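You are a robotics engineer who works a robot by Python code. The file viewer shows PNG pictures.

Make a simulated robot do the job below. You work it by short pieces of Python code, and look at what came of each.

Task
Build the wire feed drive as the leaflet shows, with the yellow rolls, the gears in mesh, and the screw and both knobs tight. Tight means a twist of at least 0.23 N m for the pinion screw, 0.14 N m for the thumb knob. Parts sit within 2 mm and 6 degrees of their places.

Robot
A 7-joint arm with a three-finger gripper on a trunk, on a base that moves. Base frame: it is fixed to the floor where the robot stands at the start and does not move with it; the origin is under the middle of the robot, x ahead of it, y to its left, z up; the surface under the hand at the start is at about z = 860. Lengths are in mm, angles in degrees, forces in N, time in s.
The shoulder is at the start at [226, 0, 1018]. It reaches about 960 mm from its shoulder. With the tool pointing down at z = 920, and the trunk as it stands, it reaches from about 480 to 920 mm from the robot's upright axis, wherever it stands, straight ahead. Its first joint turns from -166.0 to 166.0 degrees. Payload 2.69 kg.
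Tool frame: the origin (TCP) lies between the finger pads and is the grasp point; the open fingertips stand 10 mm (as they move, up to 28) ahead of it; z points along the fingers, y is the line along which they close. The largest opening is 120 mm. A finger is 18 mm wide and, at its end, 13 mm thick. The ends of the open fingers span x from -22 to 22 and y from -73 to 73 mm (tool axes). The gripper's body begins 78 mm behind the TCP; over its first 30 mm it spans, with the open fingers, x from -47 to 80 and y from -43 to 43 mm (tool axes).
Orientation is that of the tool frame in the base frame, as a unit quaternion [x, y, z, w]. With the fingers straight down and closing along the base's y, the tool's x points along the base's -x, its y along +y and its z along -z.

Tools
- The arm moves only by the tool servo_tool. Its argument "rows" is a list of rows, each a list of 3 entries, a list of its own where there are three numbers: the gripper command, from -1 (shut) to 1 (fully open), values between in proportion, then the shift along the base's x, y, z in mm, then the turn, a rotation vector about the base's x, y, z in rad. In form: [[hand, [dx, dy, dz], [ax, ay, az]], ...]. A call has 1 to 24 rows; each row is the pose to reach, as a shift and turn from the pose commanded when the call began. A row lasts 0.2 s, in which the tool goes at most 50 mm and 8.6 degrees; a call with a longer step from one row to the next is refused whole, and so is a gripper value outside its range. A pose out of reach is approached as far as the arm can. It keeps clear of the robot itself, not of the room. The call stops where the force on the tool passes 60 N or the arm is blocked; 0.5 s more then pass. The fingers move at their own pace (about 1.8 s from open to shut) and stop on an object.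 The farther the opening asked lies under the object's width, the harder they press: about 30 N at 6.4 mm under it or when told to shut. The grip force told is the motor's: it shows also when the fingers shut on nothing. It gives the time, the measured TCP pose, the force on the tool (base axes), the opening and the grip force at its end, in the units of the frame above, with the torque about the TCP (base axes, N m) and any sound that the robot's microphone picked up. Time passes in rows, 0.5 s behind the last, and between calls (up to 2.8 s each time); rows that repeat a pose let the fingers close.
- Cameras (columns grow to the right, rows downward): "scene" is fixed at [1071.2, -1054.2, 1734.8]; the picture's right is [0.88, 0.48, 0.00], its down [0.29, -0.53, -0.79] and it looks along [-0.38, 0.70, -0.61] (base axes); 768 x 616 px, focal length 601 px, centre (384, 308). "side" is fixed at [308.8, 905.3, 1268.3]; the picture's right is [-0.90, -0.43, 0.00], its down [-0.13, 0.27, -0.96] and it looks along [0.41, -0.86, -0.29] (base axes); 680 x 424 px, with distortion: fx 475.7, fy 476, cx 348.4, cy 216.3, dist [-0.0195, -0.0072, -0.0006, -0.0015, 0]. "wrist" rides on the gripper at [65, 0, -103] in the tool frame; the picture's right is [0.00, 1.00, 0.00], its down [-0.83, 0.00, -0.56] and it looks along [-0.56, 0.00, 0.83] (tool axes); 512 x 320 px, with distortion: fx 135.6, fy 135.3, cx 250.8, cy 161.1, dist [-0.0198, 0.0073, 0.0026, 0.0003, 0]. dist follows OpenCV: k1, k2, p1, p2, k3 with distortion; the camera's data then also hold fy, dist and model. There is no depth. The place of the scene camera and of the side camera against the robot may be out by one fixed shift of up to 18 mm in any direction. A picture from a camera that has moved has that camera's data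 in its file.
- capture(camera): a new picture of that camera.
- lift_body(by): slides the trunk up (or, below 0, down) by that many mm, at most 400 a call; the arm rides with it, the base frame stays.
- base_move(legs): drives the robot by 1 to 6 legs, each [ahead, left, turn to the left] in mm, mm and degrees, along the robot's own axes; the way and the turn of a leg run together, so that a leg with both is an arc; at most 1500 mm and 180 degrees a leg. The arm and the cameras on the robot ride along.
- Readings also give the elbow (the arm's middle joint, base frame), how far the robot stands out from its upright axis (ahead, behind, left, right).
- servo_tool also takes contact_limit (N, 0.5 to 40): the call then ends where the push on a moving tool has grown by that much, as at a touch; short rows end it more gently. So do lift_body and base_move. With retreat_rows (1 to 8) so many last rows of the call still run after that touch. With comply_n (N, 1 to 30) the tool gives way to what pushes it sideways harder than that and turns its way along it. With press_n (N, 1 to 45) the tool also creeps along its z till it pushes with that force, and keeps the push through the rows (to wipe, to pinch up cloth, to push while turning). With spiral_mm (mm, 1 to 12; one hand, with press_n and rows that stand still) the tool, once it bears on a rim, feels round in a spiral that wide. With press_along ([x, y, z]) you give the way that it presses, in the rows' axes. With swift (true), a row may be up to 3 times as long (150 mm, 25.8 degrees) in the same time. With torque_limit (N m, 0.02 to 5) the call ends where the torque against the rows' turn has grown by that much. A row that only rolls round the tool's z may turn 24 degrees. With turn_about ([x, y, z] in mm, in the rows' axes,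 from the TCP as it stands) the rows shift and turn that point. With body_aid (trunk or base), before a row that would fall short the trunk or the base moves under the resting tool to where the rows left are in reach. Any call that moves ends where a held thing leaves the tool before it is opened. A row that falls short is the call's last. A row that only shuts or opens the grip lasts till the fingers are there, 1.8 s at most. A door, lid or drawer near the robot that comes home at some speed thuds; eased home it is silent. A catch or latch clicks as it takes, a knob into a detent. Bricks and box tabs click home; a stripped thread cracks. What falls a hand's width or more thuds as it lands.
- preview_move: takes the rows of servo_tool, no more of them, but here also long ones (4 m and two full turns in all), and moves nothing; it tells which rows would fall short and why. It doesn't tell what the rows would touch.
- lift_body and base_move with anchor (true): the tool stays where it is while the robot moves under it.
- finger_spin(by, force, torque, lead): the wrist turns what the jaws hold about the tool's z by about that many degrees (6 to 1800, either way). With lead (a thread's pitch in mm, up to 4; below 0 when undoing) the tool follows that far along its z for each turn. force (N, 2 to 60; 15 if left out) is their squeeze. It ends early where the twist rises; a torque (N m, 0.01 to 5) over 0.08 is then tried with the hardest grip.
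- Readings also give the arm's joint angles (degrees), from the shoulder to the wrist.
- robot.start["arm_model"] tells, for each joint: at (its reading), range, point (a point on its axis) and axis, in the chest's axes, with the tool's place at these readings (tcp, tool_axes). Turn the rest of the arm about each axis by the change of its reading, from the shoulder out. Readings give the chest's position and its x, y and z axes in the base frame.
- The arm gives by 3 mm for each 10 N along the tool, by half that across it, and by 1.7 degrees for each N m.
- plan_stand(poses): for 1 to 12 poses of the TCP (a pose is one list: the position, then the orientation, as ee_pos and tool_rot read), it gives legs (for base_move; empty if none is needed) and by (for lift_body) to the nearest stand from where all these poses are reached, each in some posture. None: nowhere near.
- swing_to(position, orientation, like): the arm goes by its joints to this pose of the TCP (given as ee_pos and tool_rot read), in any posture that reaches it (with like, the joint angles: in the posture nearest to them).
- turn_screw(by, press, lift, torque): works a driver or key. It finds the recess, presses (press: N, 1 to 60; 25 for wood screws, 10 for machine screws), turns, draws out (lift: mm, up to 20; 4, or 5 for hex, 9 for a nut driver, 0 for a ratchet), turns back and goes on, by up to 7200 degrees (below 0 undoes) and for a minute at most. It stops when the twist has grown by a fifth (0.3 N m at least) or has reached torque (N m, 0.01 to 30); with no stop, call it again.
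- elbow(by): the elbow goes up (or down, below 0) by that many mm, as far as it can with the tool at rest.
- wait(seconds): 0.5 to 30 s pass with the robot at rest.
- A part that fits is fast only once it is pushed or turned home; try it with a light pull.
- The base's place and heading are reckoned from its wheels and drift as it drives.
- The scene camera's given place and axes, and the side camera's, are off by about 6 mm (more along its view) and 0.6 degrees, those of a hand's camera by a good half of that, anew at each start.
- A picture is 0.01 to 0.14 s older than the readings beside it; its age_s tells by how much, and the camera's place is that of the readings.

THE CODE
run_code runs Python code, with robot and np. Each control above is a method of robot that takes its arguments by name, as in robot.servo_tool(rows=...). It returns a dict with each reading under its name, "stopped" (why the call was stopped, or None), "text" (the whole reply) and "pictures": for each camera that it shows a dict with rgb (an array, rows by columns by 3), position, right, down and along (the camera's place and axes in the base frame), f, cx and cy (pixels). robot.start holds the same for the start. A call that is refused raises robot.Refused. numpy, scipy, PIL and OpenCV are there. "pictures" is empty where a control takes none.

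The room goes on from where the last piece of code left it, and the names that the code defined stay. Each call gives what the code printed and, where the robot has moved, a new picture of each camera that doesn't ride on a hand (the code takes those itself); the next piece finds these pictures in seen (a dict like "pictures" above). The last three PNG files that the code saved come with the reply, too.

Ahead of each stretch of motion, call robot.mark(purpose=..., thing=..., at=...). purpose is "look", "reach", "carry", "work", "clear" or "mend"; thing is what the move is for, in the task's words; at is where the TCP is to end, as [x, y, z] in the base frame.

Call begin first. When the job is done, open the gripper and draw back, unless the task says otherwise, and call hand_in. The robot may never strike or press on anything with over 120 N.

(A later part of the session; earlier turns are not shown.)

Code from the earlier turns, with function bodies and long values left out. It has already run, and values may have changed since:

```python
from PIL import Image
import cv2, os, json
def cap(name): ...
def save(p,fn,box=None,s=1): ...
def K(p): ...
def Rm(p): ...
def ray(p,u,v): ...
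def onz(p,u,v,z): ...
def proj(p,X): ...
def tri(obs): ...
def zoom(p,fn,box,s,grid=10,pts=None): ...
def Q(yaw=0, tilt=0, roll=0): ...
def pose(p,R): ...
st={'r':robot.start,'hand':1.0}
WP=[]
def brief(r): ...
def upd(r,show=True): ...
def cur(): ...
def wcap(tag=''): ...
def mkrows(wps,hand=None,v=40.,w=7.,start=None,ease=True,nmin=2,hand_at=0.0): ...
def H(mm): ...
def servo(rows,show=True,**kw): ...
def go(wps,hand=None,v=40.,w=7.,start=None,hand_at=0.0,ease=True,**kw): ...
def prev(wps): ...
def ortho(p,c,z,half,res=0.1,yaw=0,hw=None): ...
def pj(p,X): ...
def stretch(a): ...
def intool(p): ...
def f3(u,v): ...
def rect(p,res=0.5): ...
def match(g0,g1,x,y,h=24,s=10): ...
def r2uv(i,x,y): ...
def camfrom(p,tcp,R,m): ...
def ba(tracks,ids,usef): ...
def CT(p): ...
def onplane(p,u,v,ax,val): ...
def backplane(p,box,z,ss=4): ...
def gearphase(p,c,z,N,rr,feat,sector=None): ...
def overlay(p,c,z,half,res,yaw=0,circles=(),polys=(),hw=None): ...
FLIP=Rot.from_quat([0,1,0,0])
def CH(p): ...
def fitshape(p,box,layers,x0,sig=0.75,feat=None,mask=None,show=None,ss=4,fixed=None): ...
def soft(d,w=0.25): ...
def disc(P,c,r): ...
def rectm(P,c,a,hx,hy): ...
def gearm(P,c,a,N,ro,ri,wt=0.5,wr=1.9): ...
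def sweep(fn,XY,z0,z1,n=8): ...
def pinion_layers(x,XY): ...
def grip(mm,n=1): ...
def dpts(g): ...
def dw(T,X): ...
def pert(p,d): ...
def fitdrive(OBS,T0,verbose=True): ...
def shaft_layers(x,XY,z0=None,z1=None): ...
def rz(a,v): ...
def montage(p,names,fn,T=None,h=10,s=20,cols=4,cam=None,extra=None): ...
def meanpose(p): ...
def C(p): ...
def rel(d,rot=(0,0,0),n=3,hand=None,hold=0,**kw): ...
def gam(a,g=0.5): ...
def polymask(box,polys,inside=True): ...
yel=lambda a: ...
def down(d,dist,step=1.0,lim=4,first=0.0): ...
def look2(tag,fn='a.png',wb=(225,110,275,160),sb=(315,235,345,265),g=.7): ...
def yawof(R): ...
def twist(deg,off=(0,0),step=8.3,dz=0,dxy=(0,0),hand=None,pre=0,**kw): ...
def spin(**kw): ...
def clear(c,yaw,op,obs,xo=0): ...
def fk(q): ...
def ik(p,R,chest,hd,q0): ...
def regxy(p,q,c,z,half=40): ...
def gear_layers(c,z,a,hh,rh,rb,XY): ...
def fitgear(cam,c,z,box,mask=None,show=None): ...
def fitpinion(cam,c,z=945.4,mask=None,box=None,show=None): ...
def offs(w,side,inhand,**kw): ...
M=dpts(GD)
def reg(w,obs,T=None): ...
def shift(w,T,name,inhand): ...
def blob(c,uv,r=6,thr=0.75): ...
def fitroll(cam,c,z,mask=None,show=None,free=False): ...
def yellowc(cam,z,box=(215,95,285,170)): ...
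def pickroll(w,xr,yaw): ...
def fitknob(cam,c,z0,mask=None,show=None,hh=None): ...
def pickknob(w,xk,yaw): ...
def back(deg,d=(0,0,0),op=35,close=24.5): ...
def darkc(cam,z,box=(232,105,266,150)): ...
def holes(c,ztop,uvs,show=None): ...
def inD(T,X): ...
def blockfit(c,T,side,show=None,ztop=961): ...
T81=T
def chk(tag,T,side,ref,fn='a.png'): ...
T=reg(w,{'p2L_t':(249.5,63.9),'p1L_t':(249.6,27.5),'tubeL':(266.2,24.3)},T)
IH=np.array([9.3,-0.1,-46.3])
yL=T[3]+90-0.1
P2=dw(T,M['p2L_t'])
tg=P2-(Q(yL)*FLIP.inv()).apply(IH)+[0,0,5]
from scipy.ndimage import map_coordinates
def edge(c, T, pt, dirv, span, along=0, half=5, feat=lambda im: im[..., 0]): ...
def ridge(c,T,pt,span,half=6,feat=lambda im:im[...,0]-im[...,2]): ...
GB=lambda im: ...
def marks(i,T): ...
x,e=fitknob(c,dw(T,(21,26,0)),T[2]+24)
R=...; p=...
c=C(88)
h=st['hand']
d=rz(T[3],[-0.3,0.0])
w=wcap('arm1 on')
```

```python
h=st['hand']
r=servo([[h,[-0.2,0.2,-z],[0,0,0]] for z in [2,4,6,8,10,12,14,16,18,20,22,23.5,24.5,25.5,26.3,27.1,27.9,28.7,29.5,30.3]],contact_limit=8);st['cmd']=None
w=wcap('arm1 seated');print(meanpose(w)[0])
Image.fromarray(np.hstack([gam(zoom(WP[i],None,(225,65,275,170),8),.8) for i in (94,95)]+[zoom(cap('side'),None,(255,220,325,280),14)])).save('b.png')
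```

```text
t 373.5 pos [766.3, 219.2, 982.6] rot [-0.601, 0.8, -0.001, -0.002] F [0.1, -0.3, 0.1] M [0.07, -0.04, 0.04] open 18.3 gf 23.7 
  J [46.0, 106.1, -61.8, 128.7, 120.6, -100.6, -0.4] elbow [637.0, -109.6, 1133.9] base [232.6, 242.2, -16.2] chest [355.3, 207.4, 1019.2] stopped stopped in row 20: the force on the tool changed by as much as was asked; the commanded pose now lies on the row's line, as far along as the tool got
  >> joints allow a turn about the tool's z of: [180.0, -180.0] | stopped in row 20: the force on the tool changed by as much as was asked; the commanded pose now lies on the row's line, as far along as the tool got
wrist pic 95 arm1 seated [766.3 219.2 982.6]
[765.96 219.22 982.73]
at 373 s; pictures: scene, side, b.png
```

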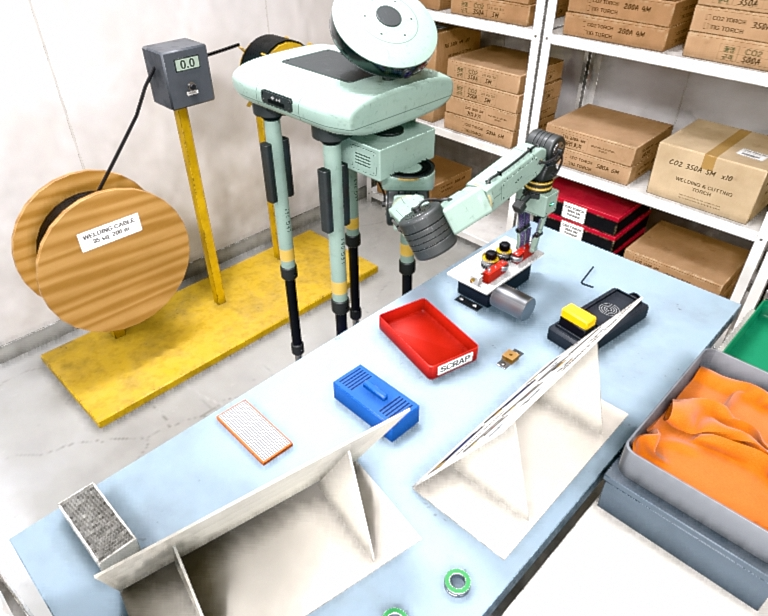

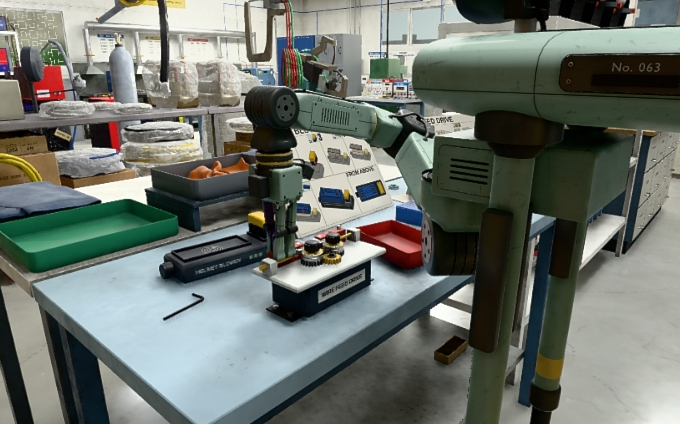

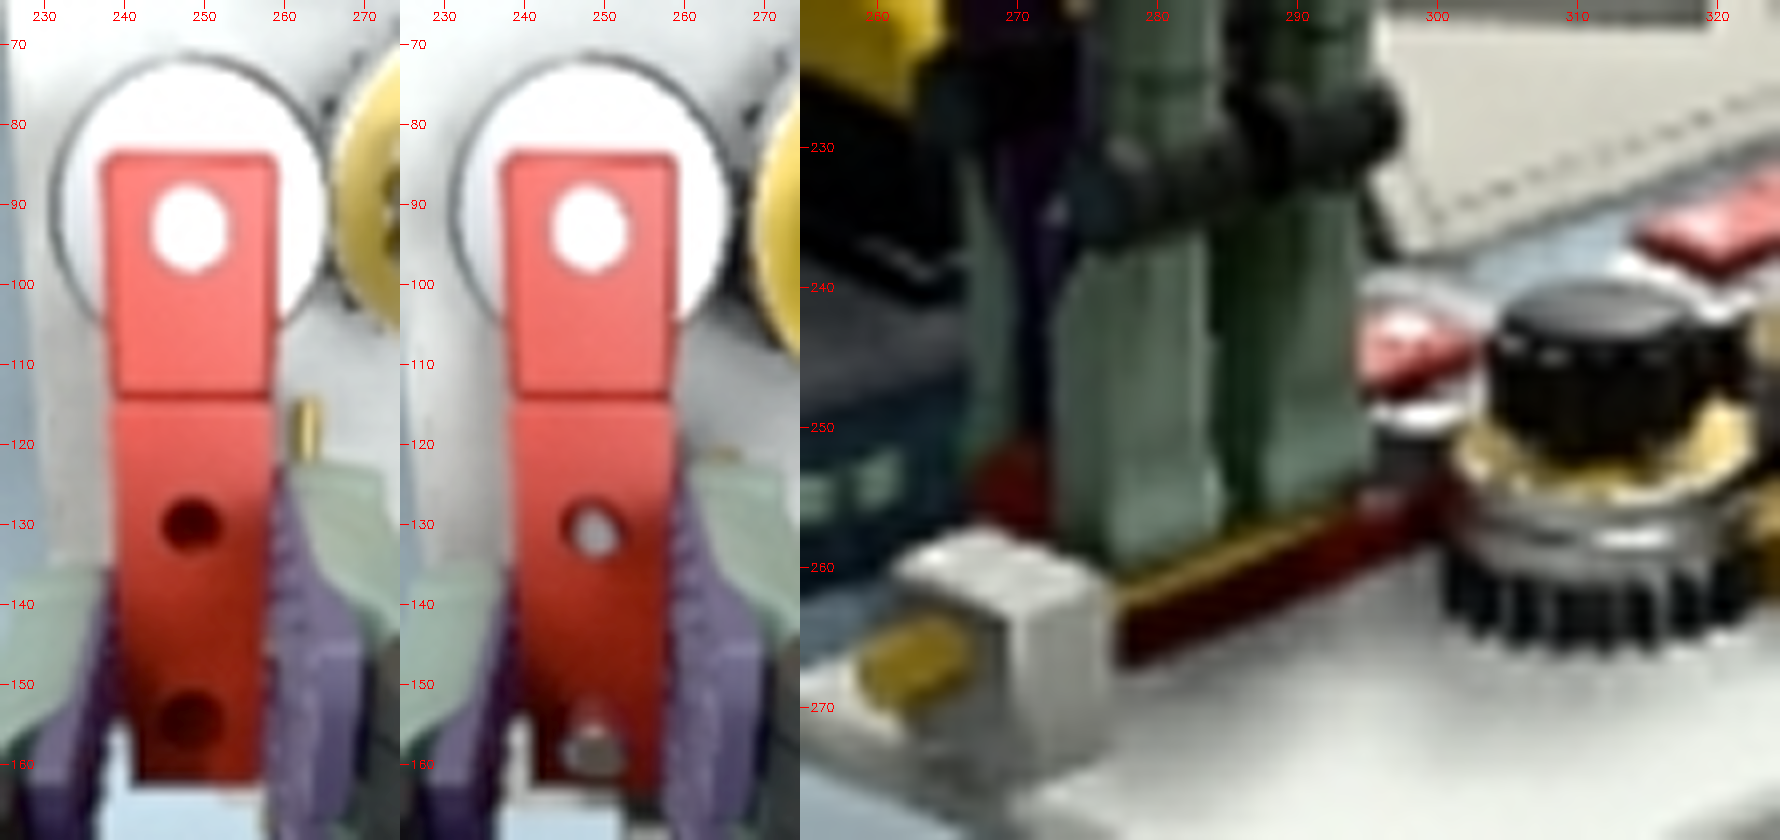

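```python
robot.mark(purpose='clear',thing='wire feed drive',at=[725,175,1110])
r=grip(25)
w=wcap('arm1 released')
p,R=cur()
print(robot.preview_move(rows=[[st['hand'],[0,0,45.],[0,0,0]],[1.,[float(x) for x in np.array([725,175,1110])-p],[0,0,0]]])['text'])
r=go([([p[0],p[1],1000],R),([p[0],p[1],1030],R),([725,175,1110],R)],start=cur(),v=20,hand=1.0,hand_at=0.35)
w=wcap('final')
Image.fromarray(cv2.resize(w['rgb'],None,fx=3,fy=3,interpolation=cv2.INTER_CUBIC)).save('a.png')
Image.fromarray(np.hstack([gam(zoom(WP[i],None,(225,0,345,170),6),.9) for i in (95,96)])).save('b.png')
Image.fromarray(np.vstack([zoom(cap('side'),None,(245,215,395,325),8),zoom(cap('scene'),None,(425,225,575,325),8)])).save('c.png')
```

```text
t 374.0 pos [766.5, 218.9, 982.3] rot [-0.601, 0.8, -0.001, -0.002] F [0.1, 0.9, 0.0] M [0.02, 0.05, 0.03] open 24.6 gf 0.0 
  J [46.2, 106.0, -61.6, 128.9, 120.6, -100.7, -0.3] elbow [640.5, -108.5, 1132.4] base [232.6, 242.1, -16.2] chest [355.7, 206.7, 1018.1] stopped None
  >> mean force: [-0.06, -0.38, -0.02] | joints allow a turn about the tool's z of: [180.0, -180.0]
wrist pic 96 arm1 released [766.5 218.9 982.3]
every row is in reach
t 376.4 pos [723.1, 176.1, 1109.8] rot [-0.602, 0.799, -0.001, 0.002] F [-0.8, -0.4, 0.0] M [-0.01, 0.01, 0.02] open 120.1 gf 0.1 
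  J [52.5, 111.3, -43.4, 119.3, 135.2, -114.1, -3.7] elbow [592.3, -111.9, 1172.4] base [232.6, 242.1, -16.2] chest [355.6, 206.7, 1018.5] stopped None
  >> joints allow a turn about the tool's z of: [190.0, -170.0]
wrist pic 97 final [ 723.1  176.1 1109.8]
at 376 s; pictures: scene, side, a.png, b.png, c.png
```

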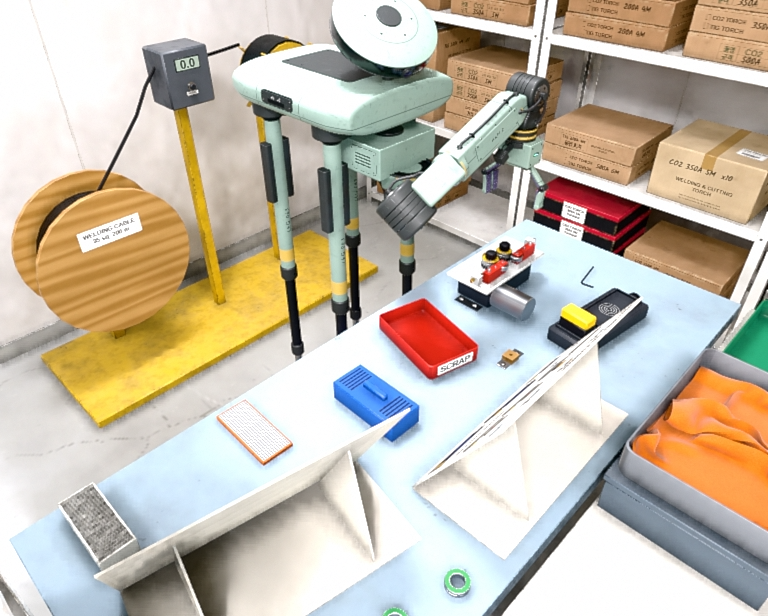

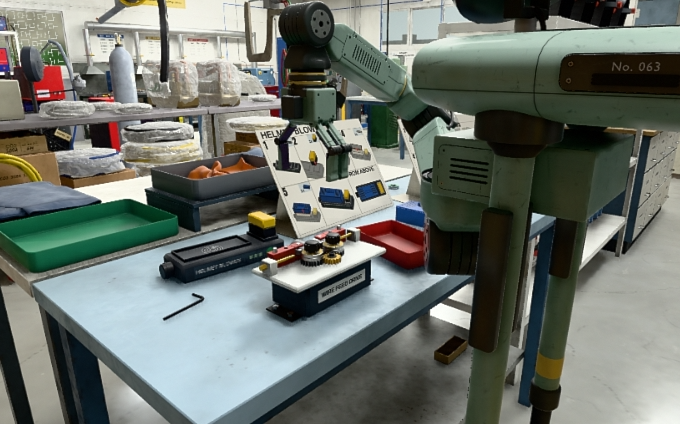

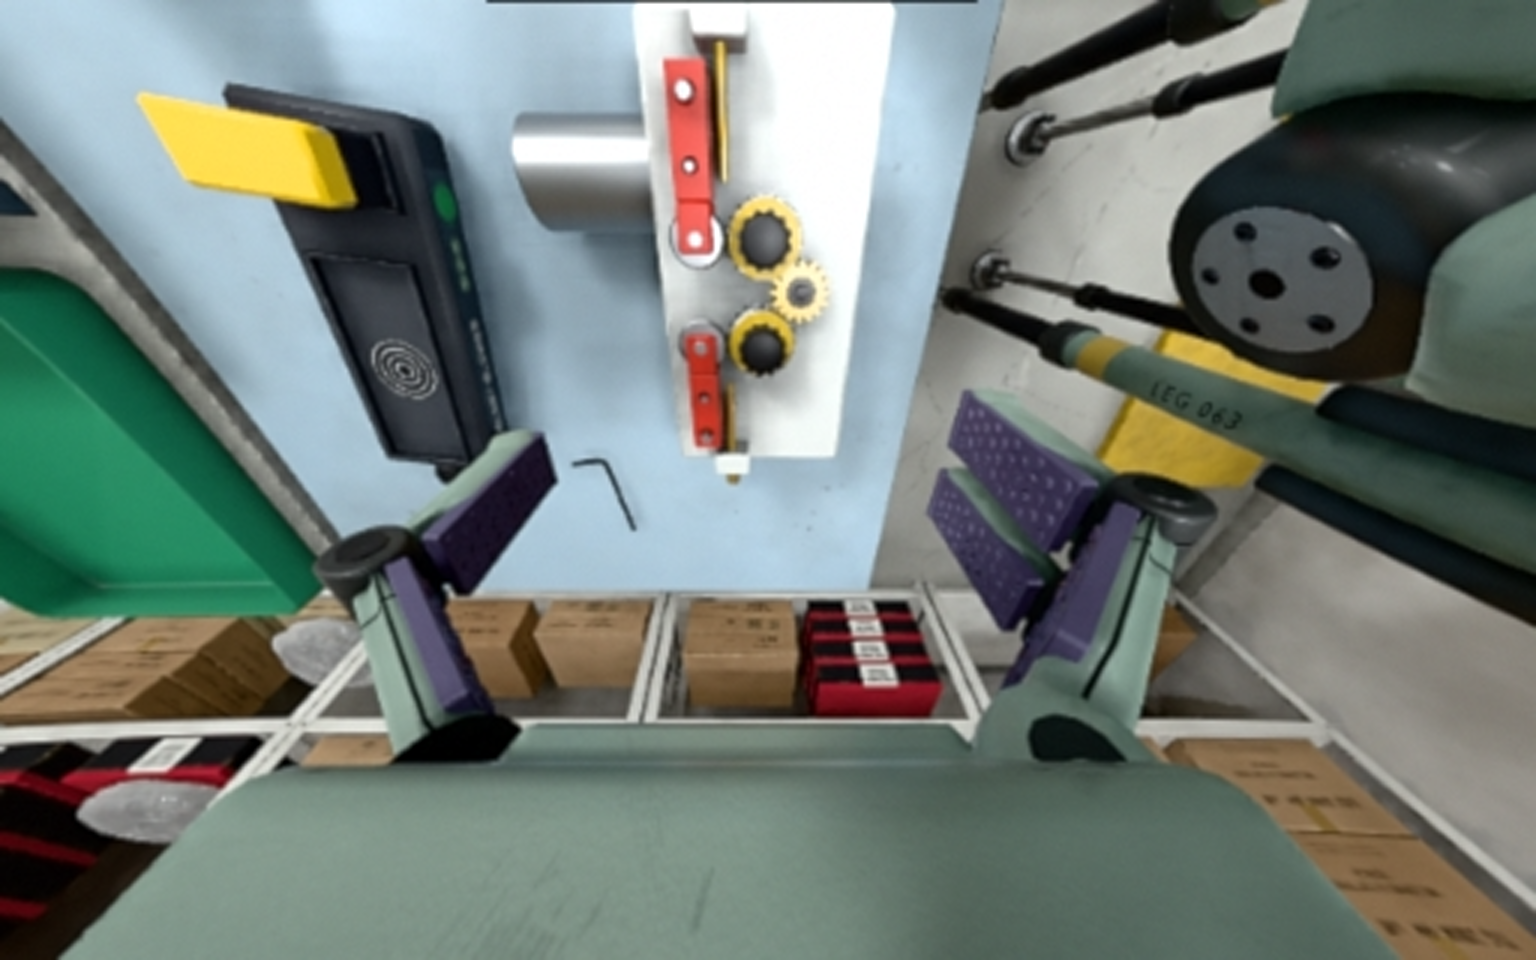

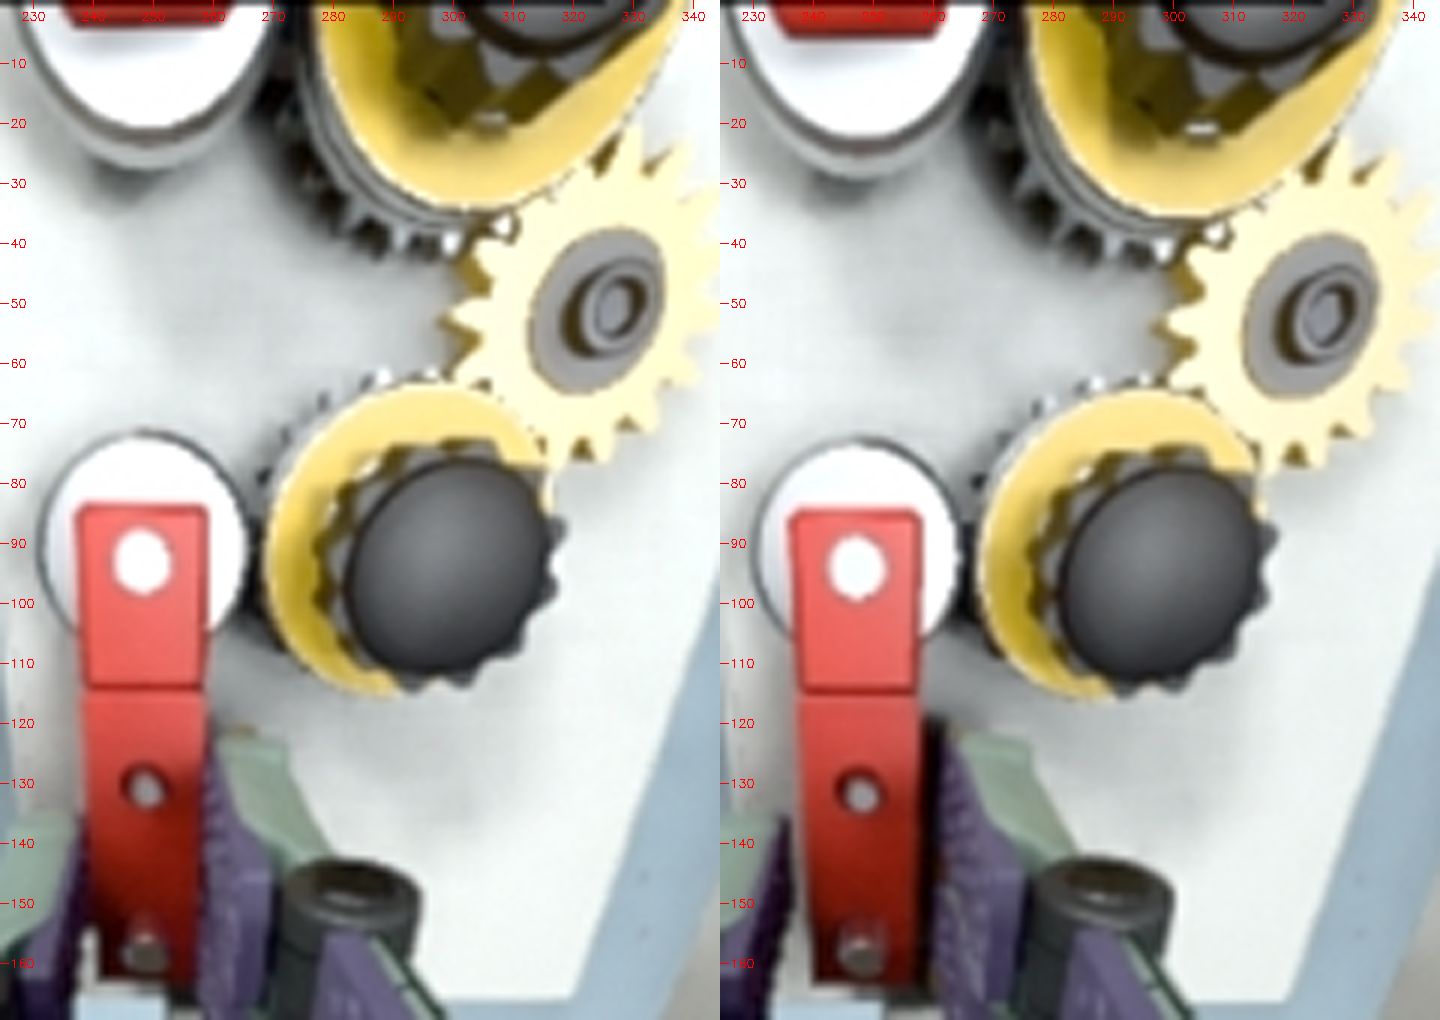

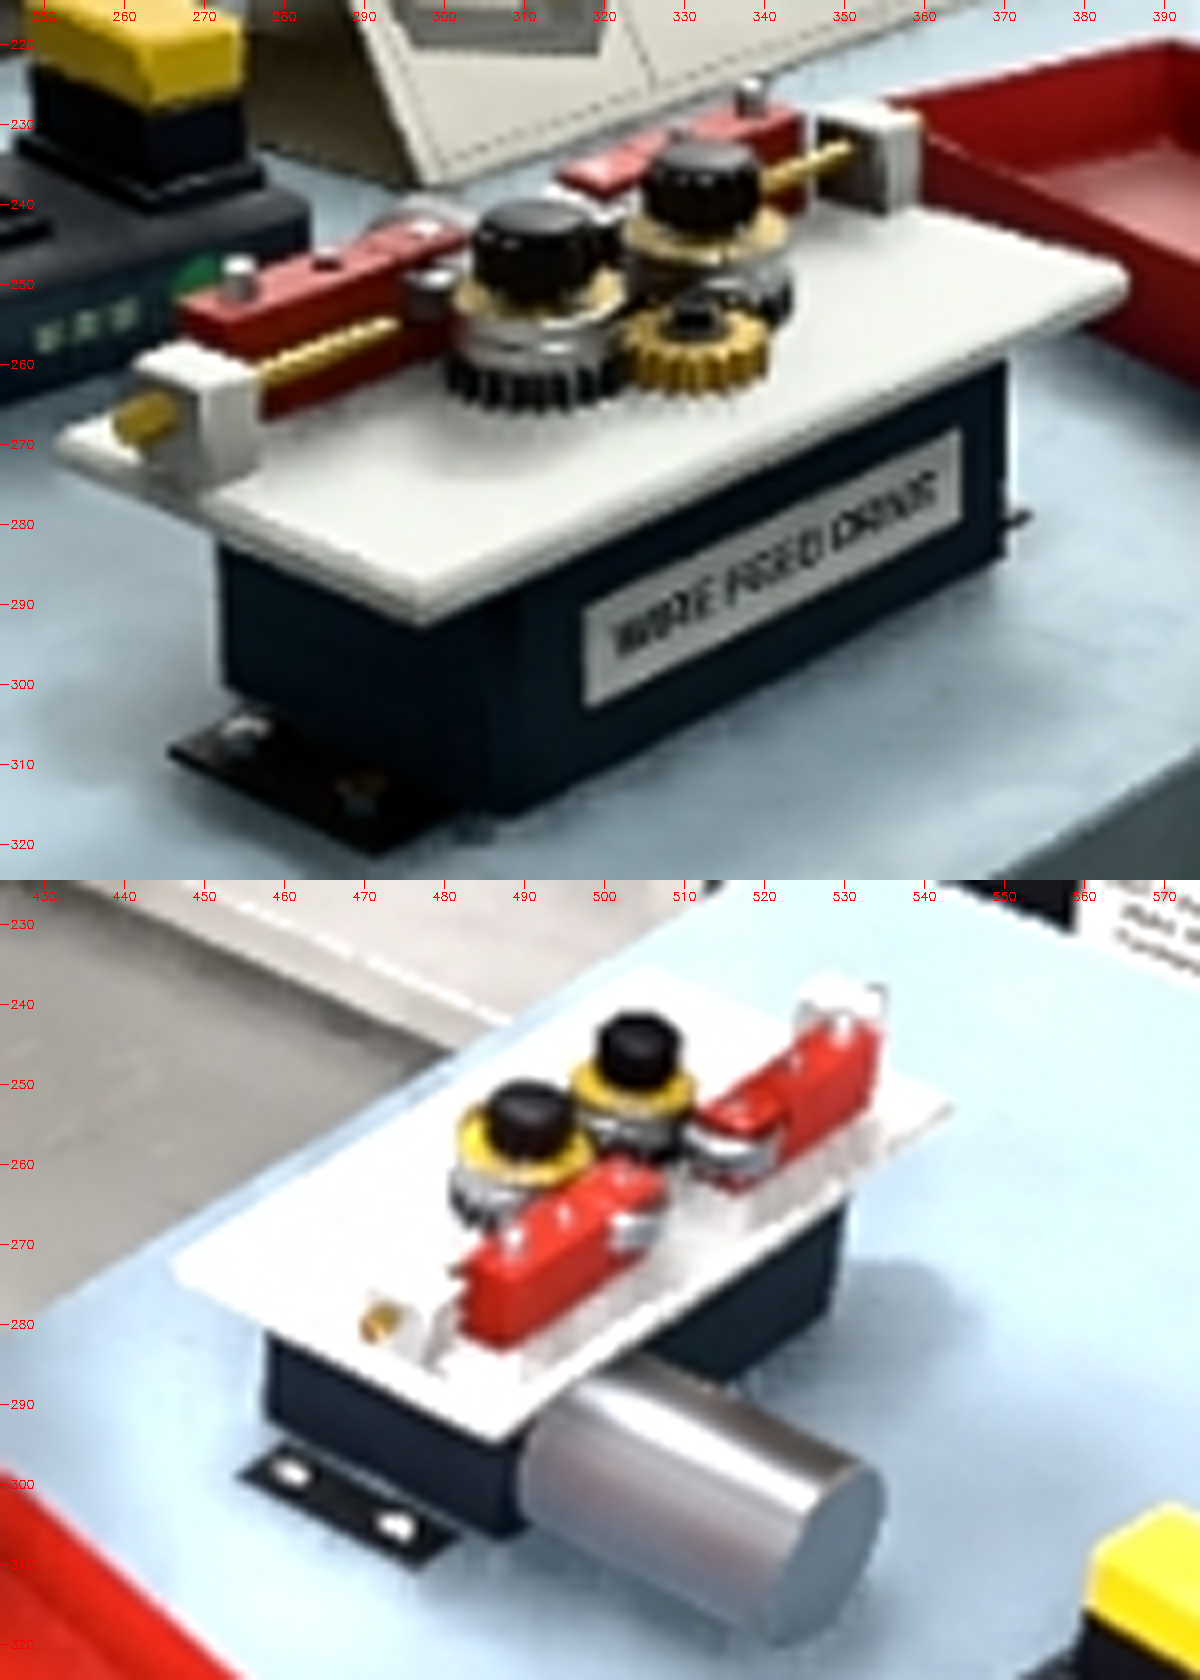

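```python
s0=robot.start['pictures'];sc=cap('scene');sd=cap('side')
a=np.hstack([s0['scene']['rgb'][200:],sc['rgb'][200:]]);b=np.hstack([s0['side']['rgb'][100:],sd['rgb'][100:]])
b=cv2.resize(b,(a.shape[1],int(b.shape[0]*a.shape[1]/b.shape[1])))
Image.fromarray(np.vstack([a,b])).save('a.png')
Image.fromarray(ortho(C(97),dw(T,(25,0,0)),961,65,.18,T[3],hw=125)).save('b.png')
```

```text
at 376 s; pictures: a.png, b.png
```

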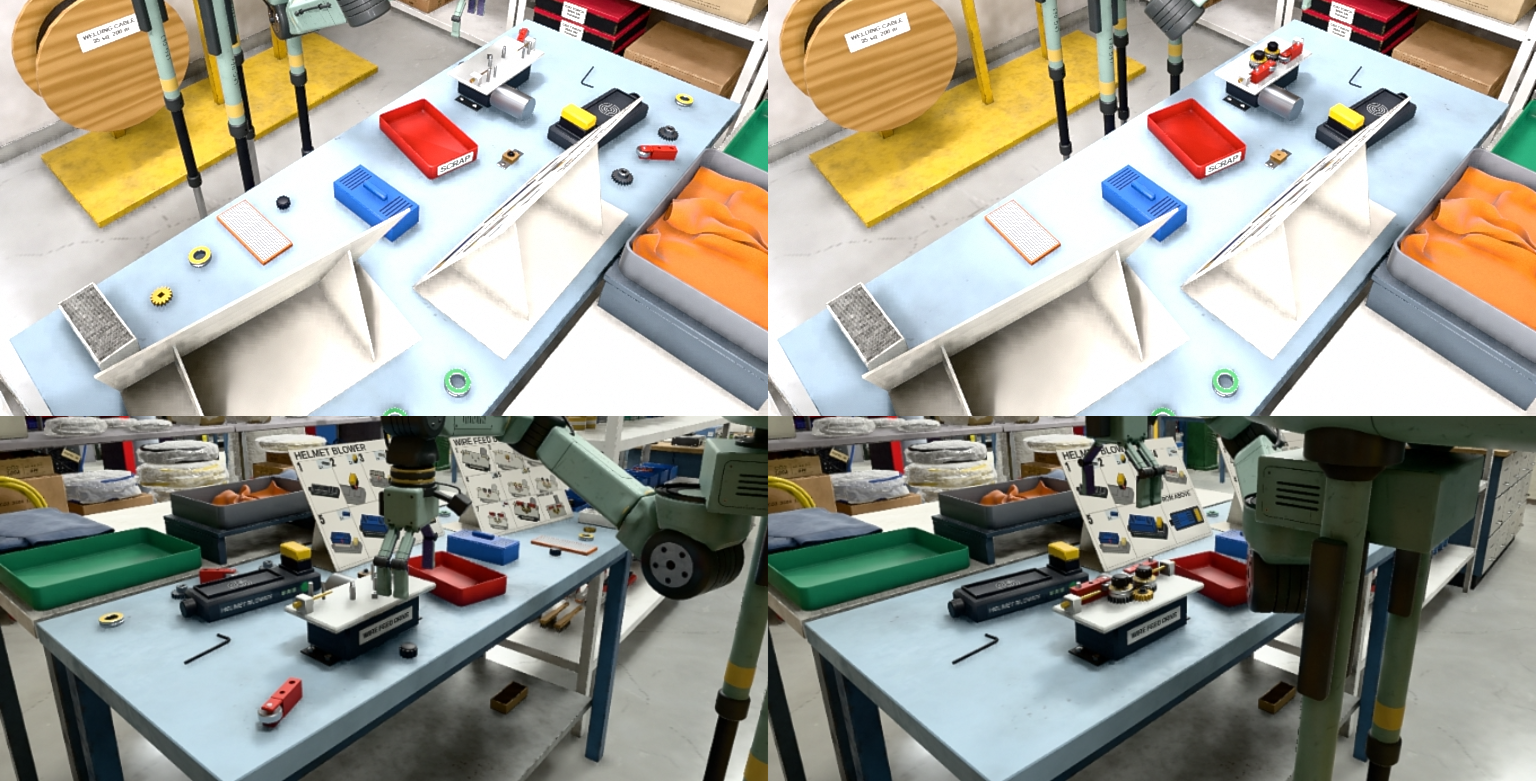

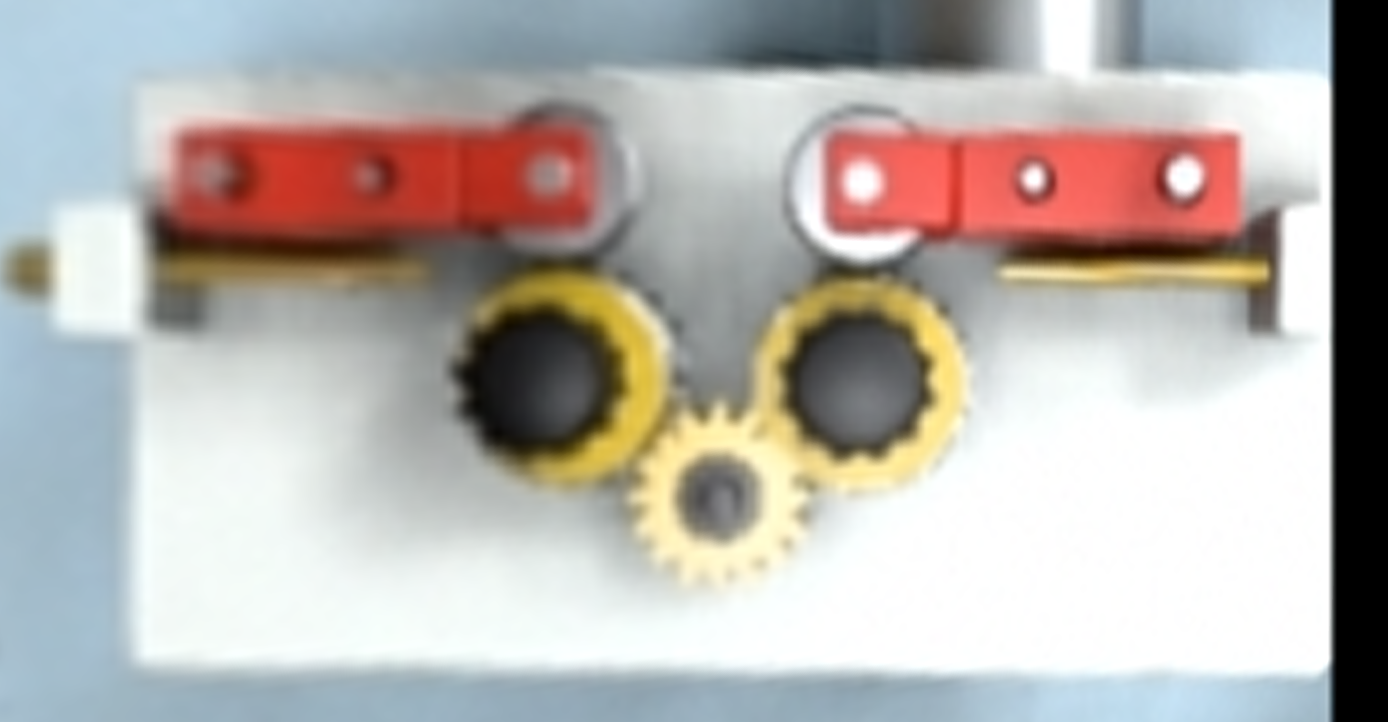

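Request:
hand_in()

```text
Handed in.
```

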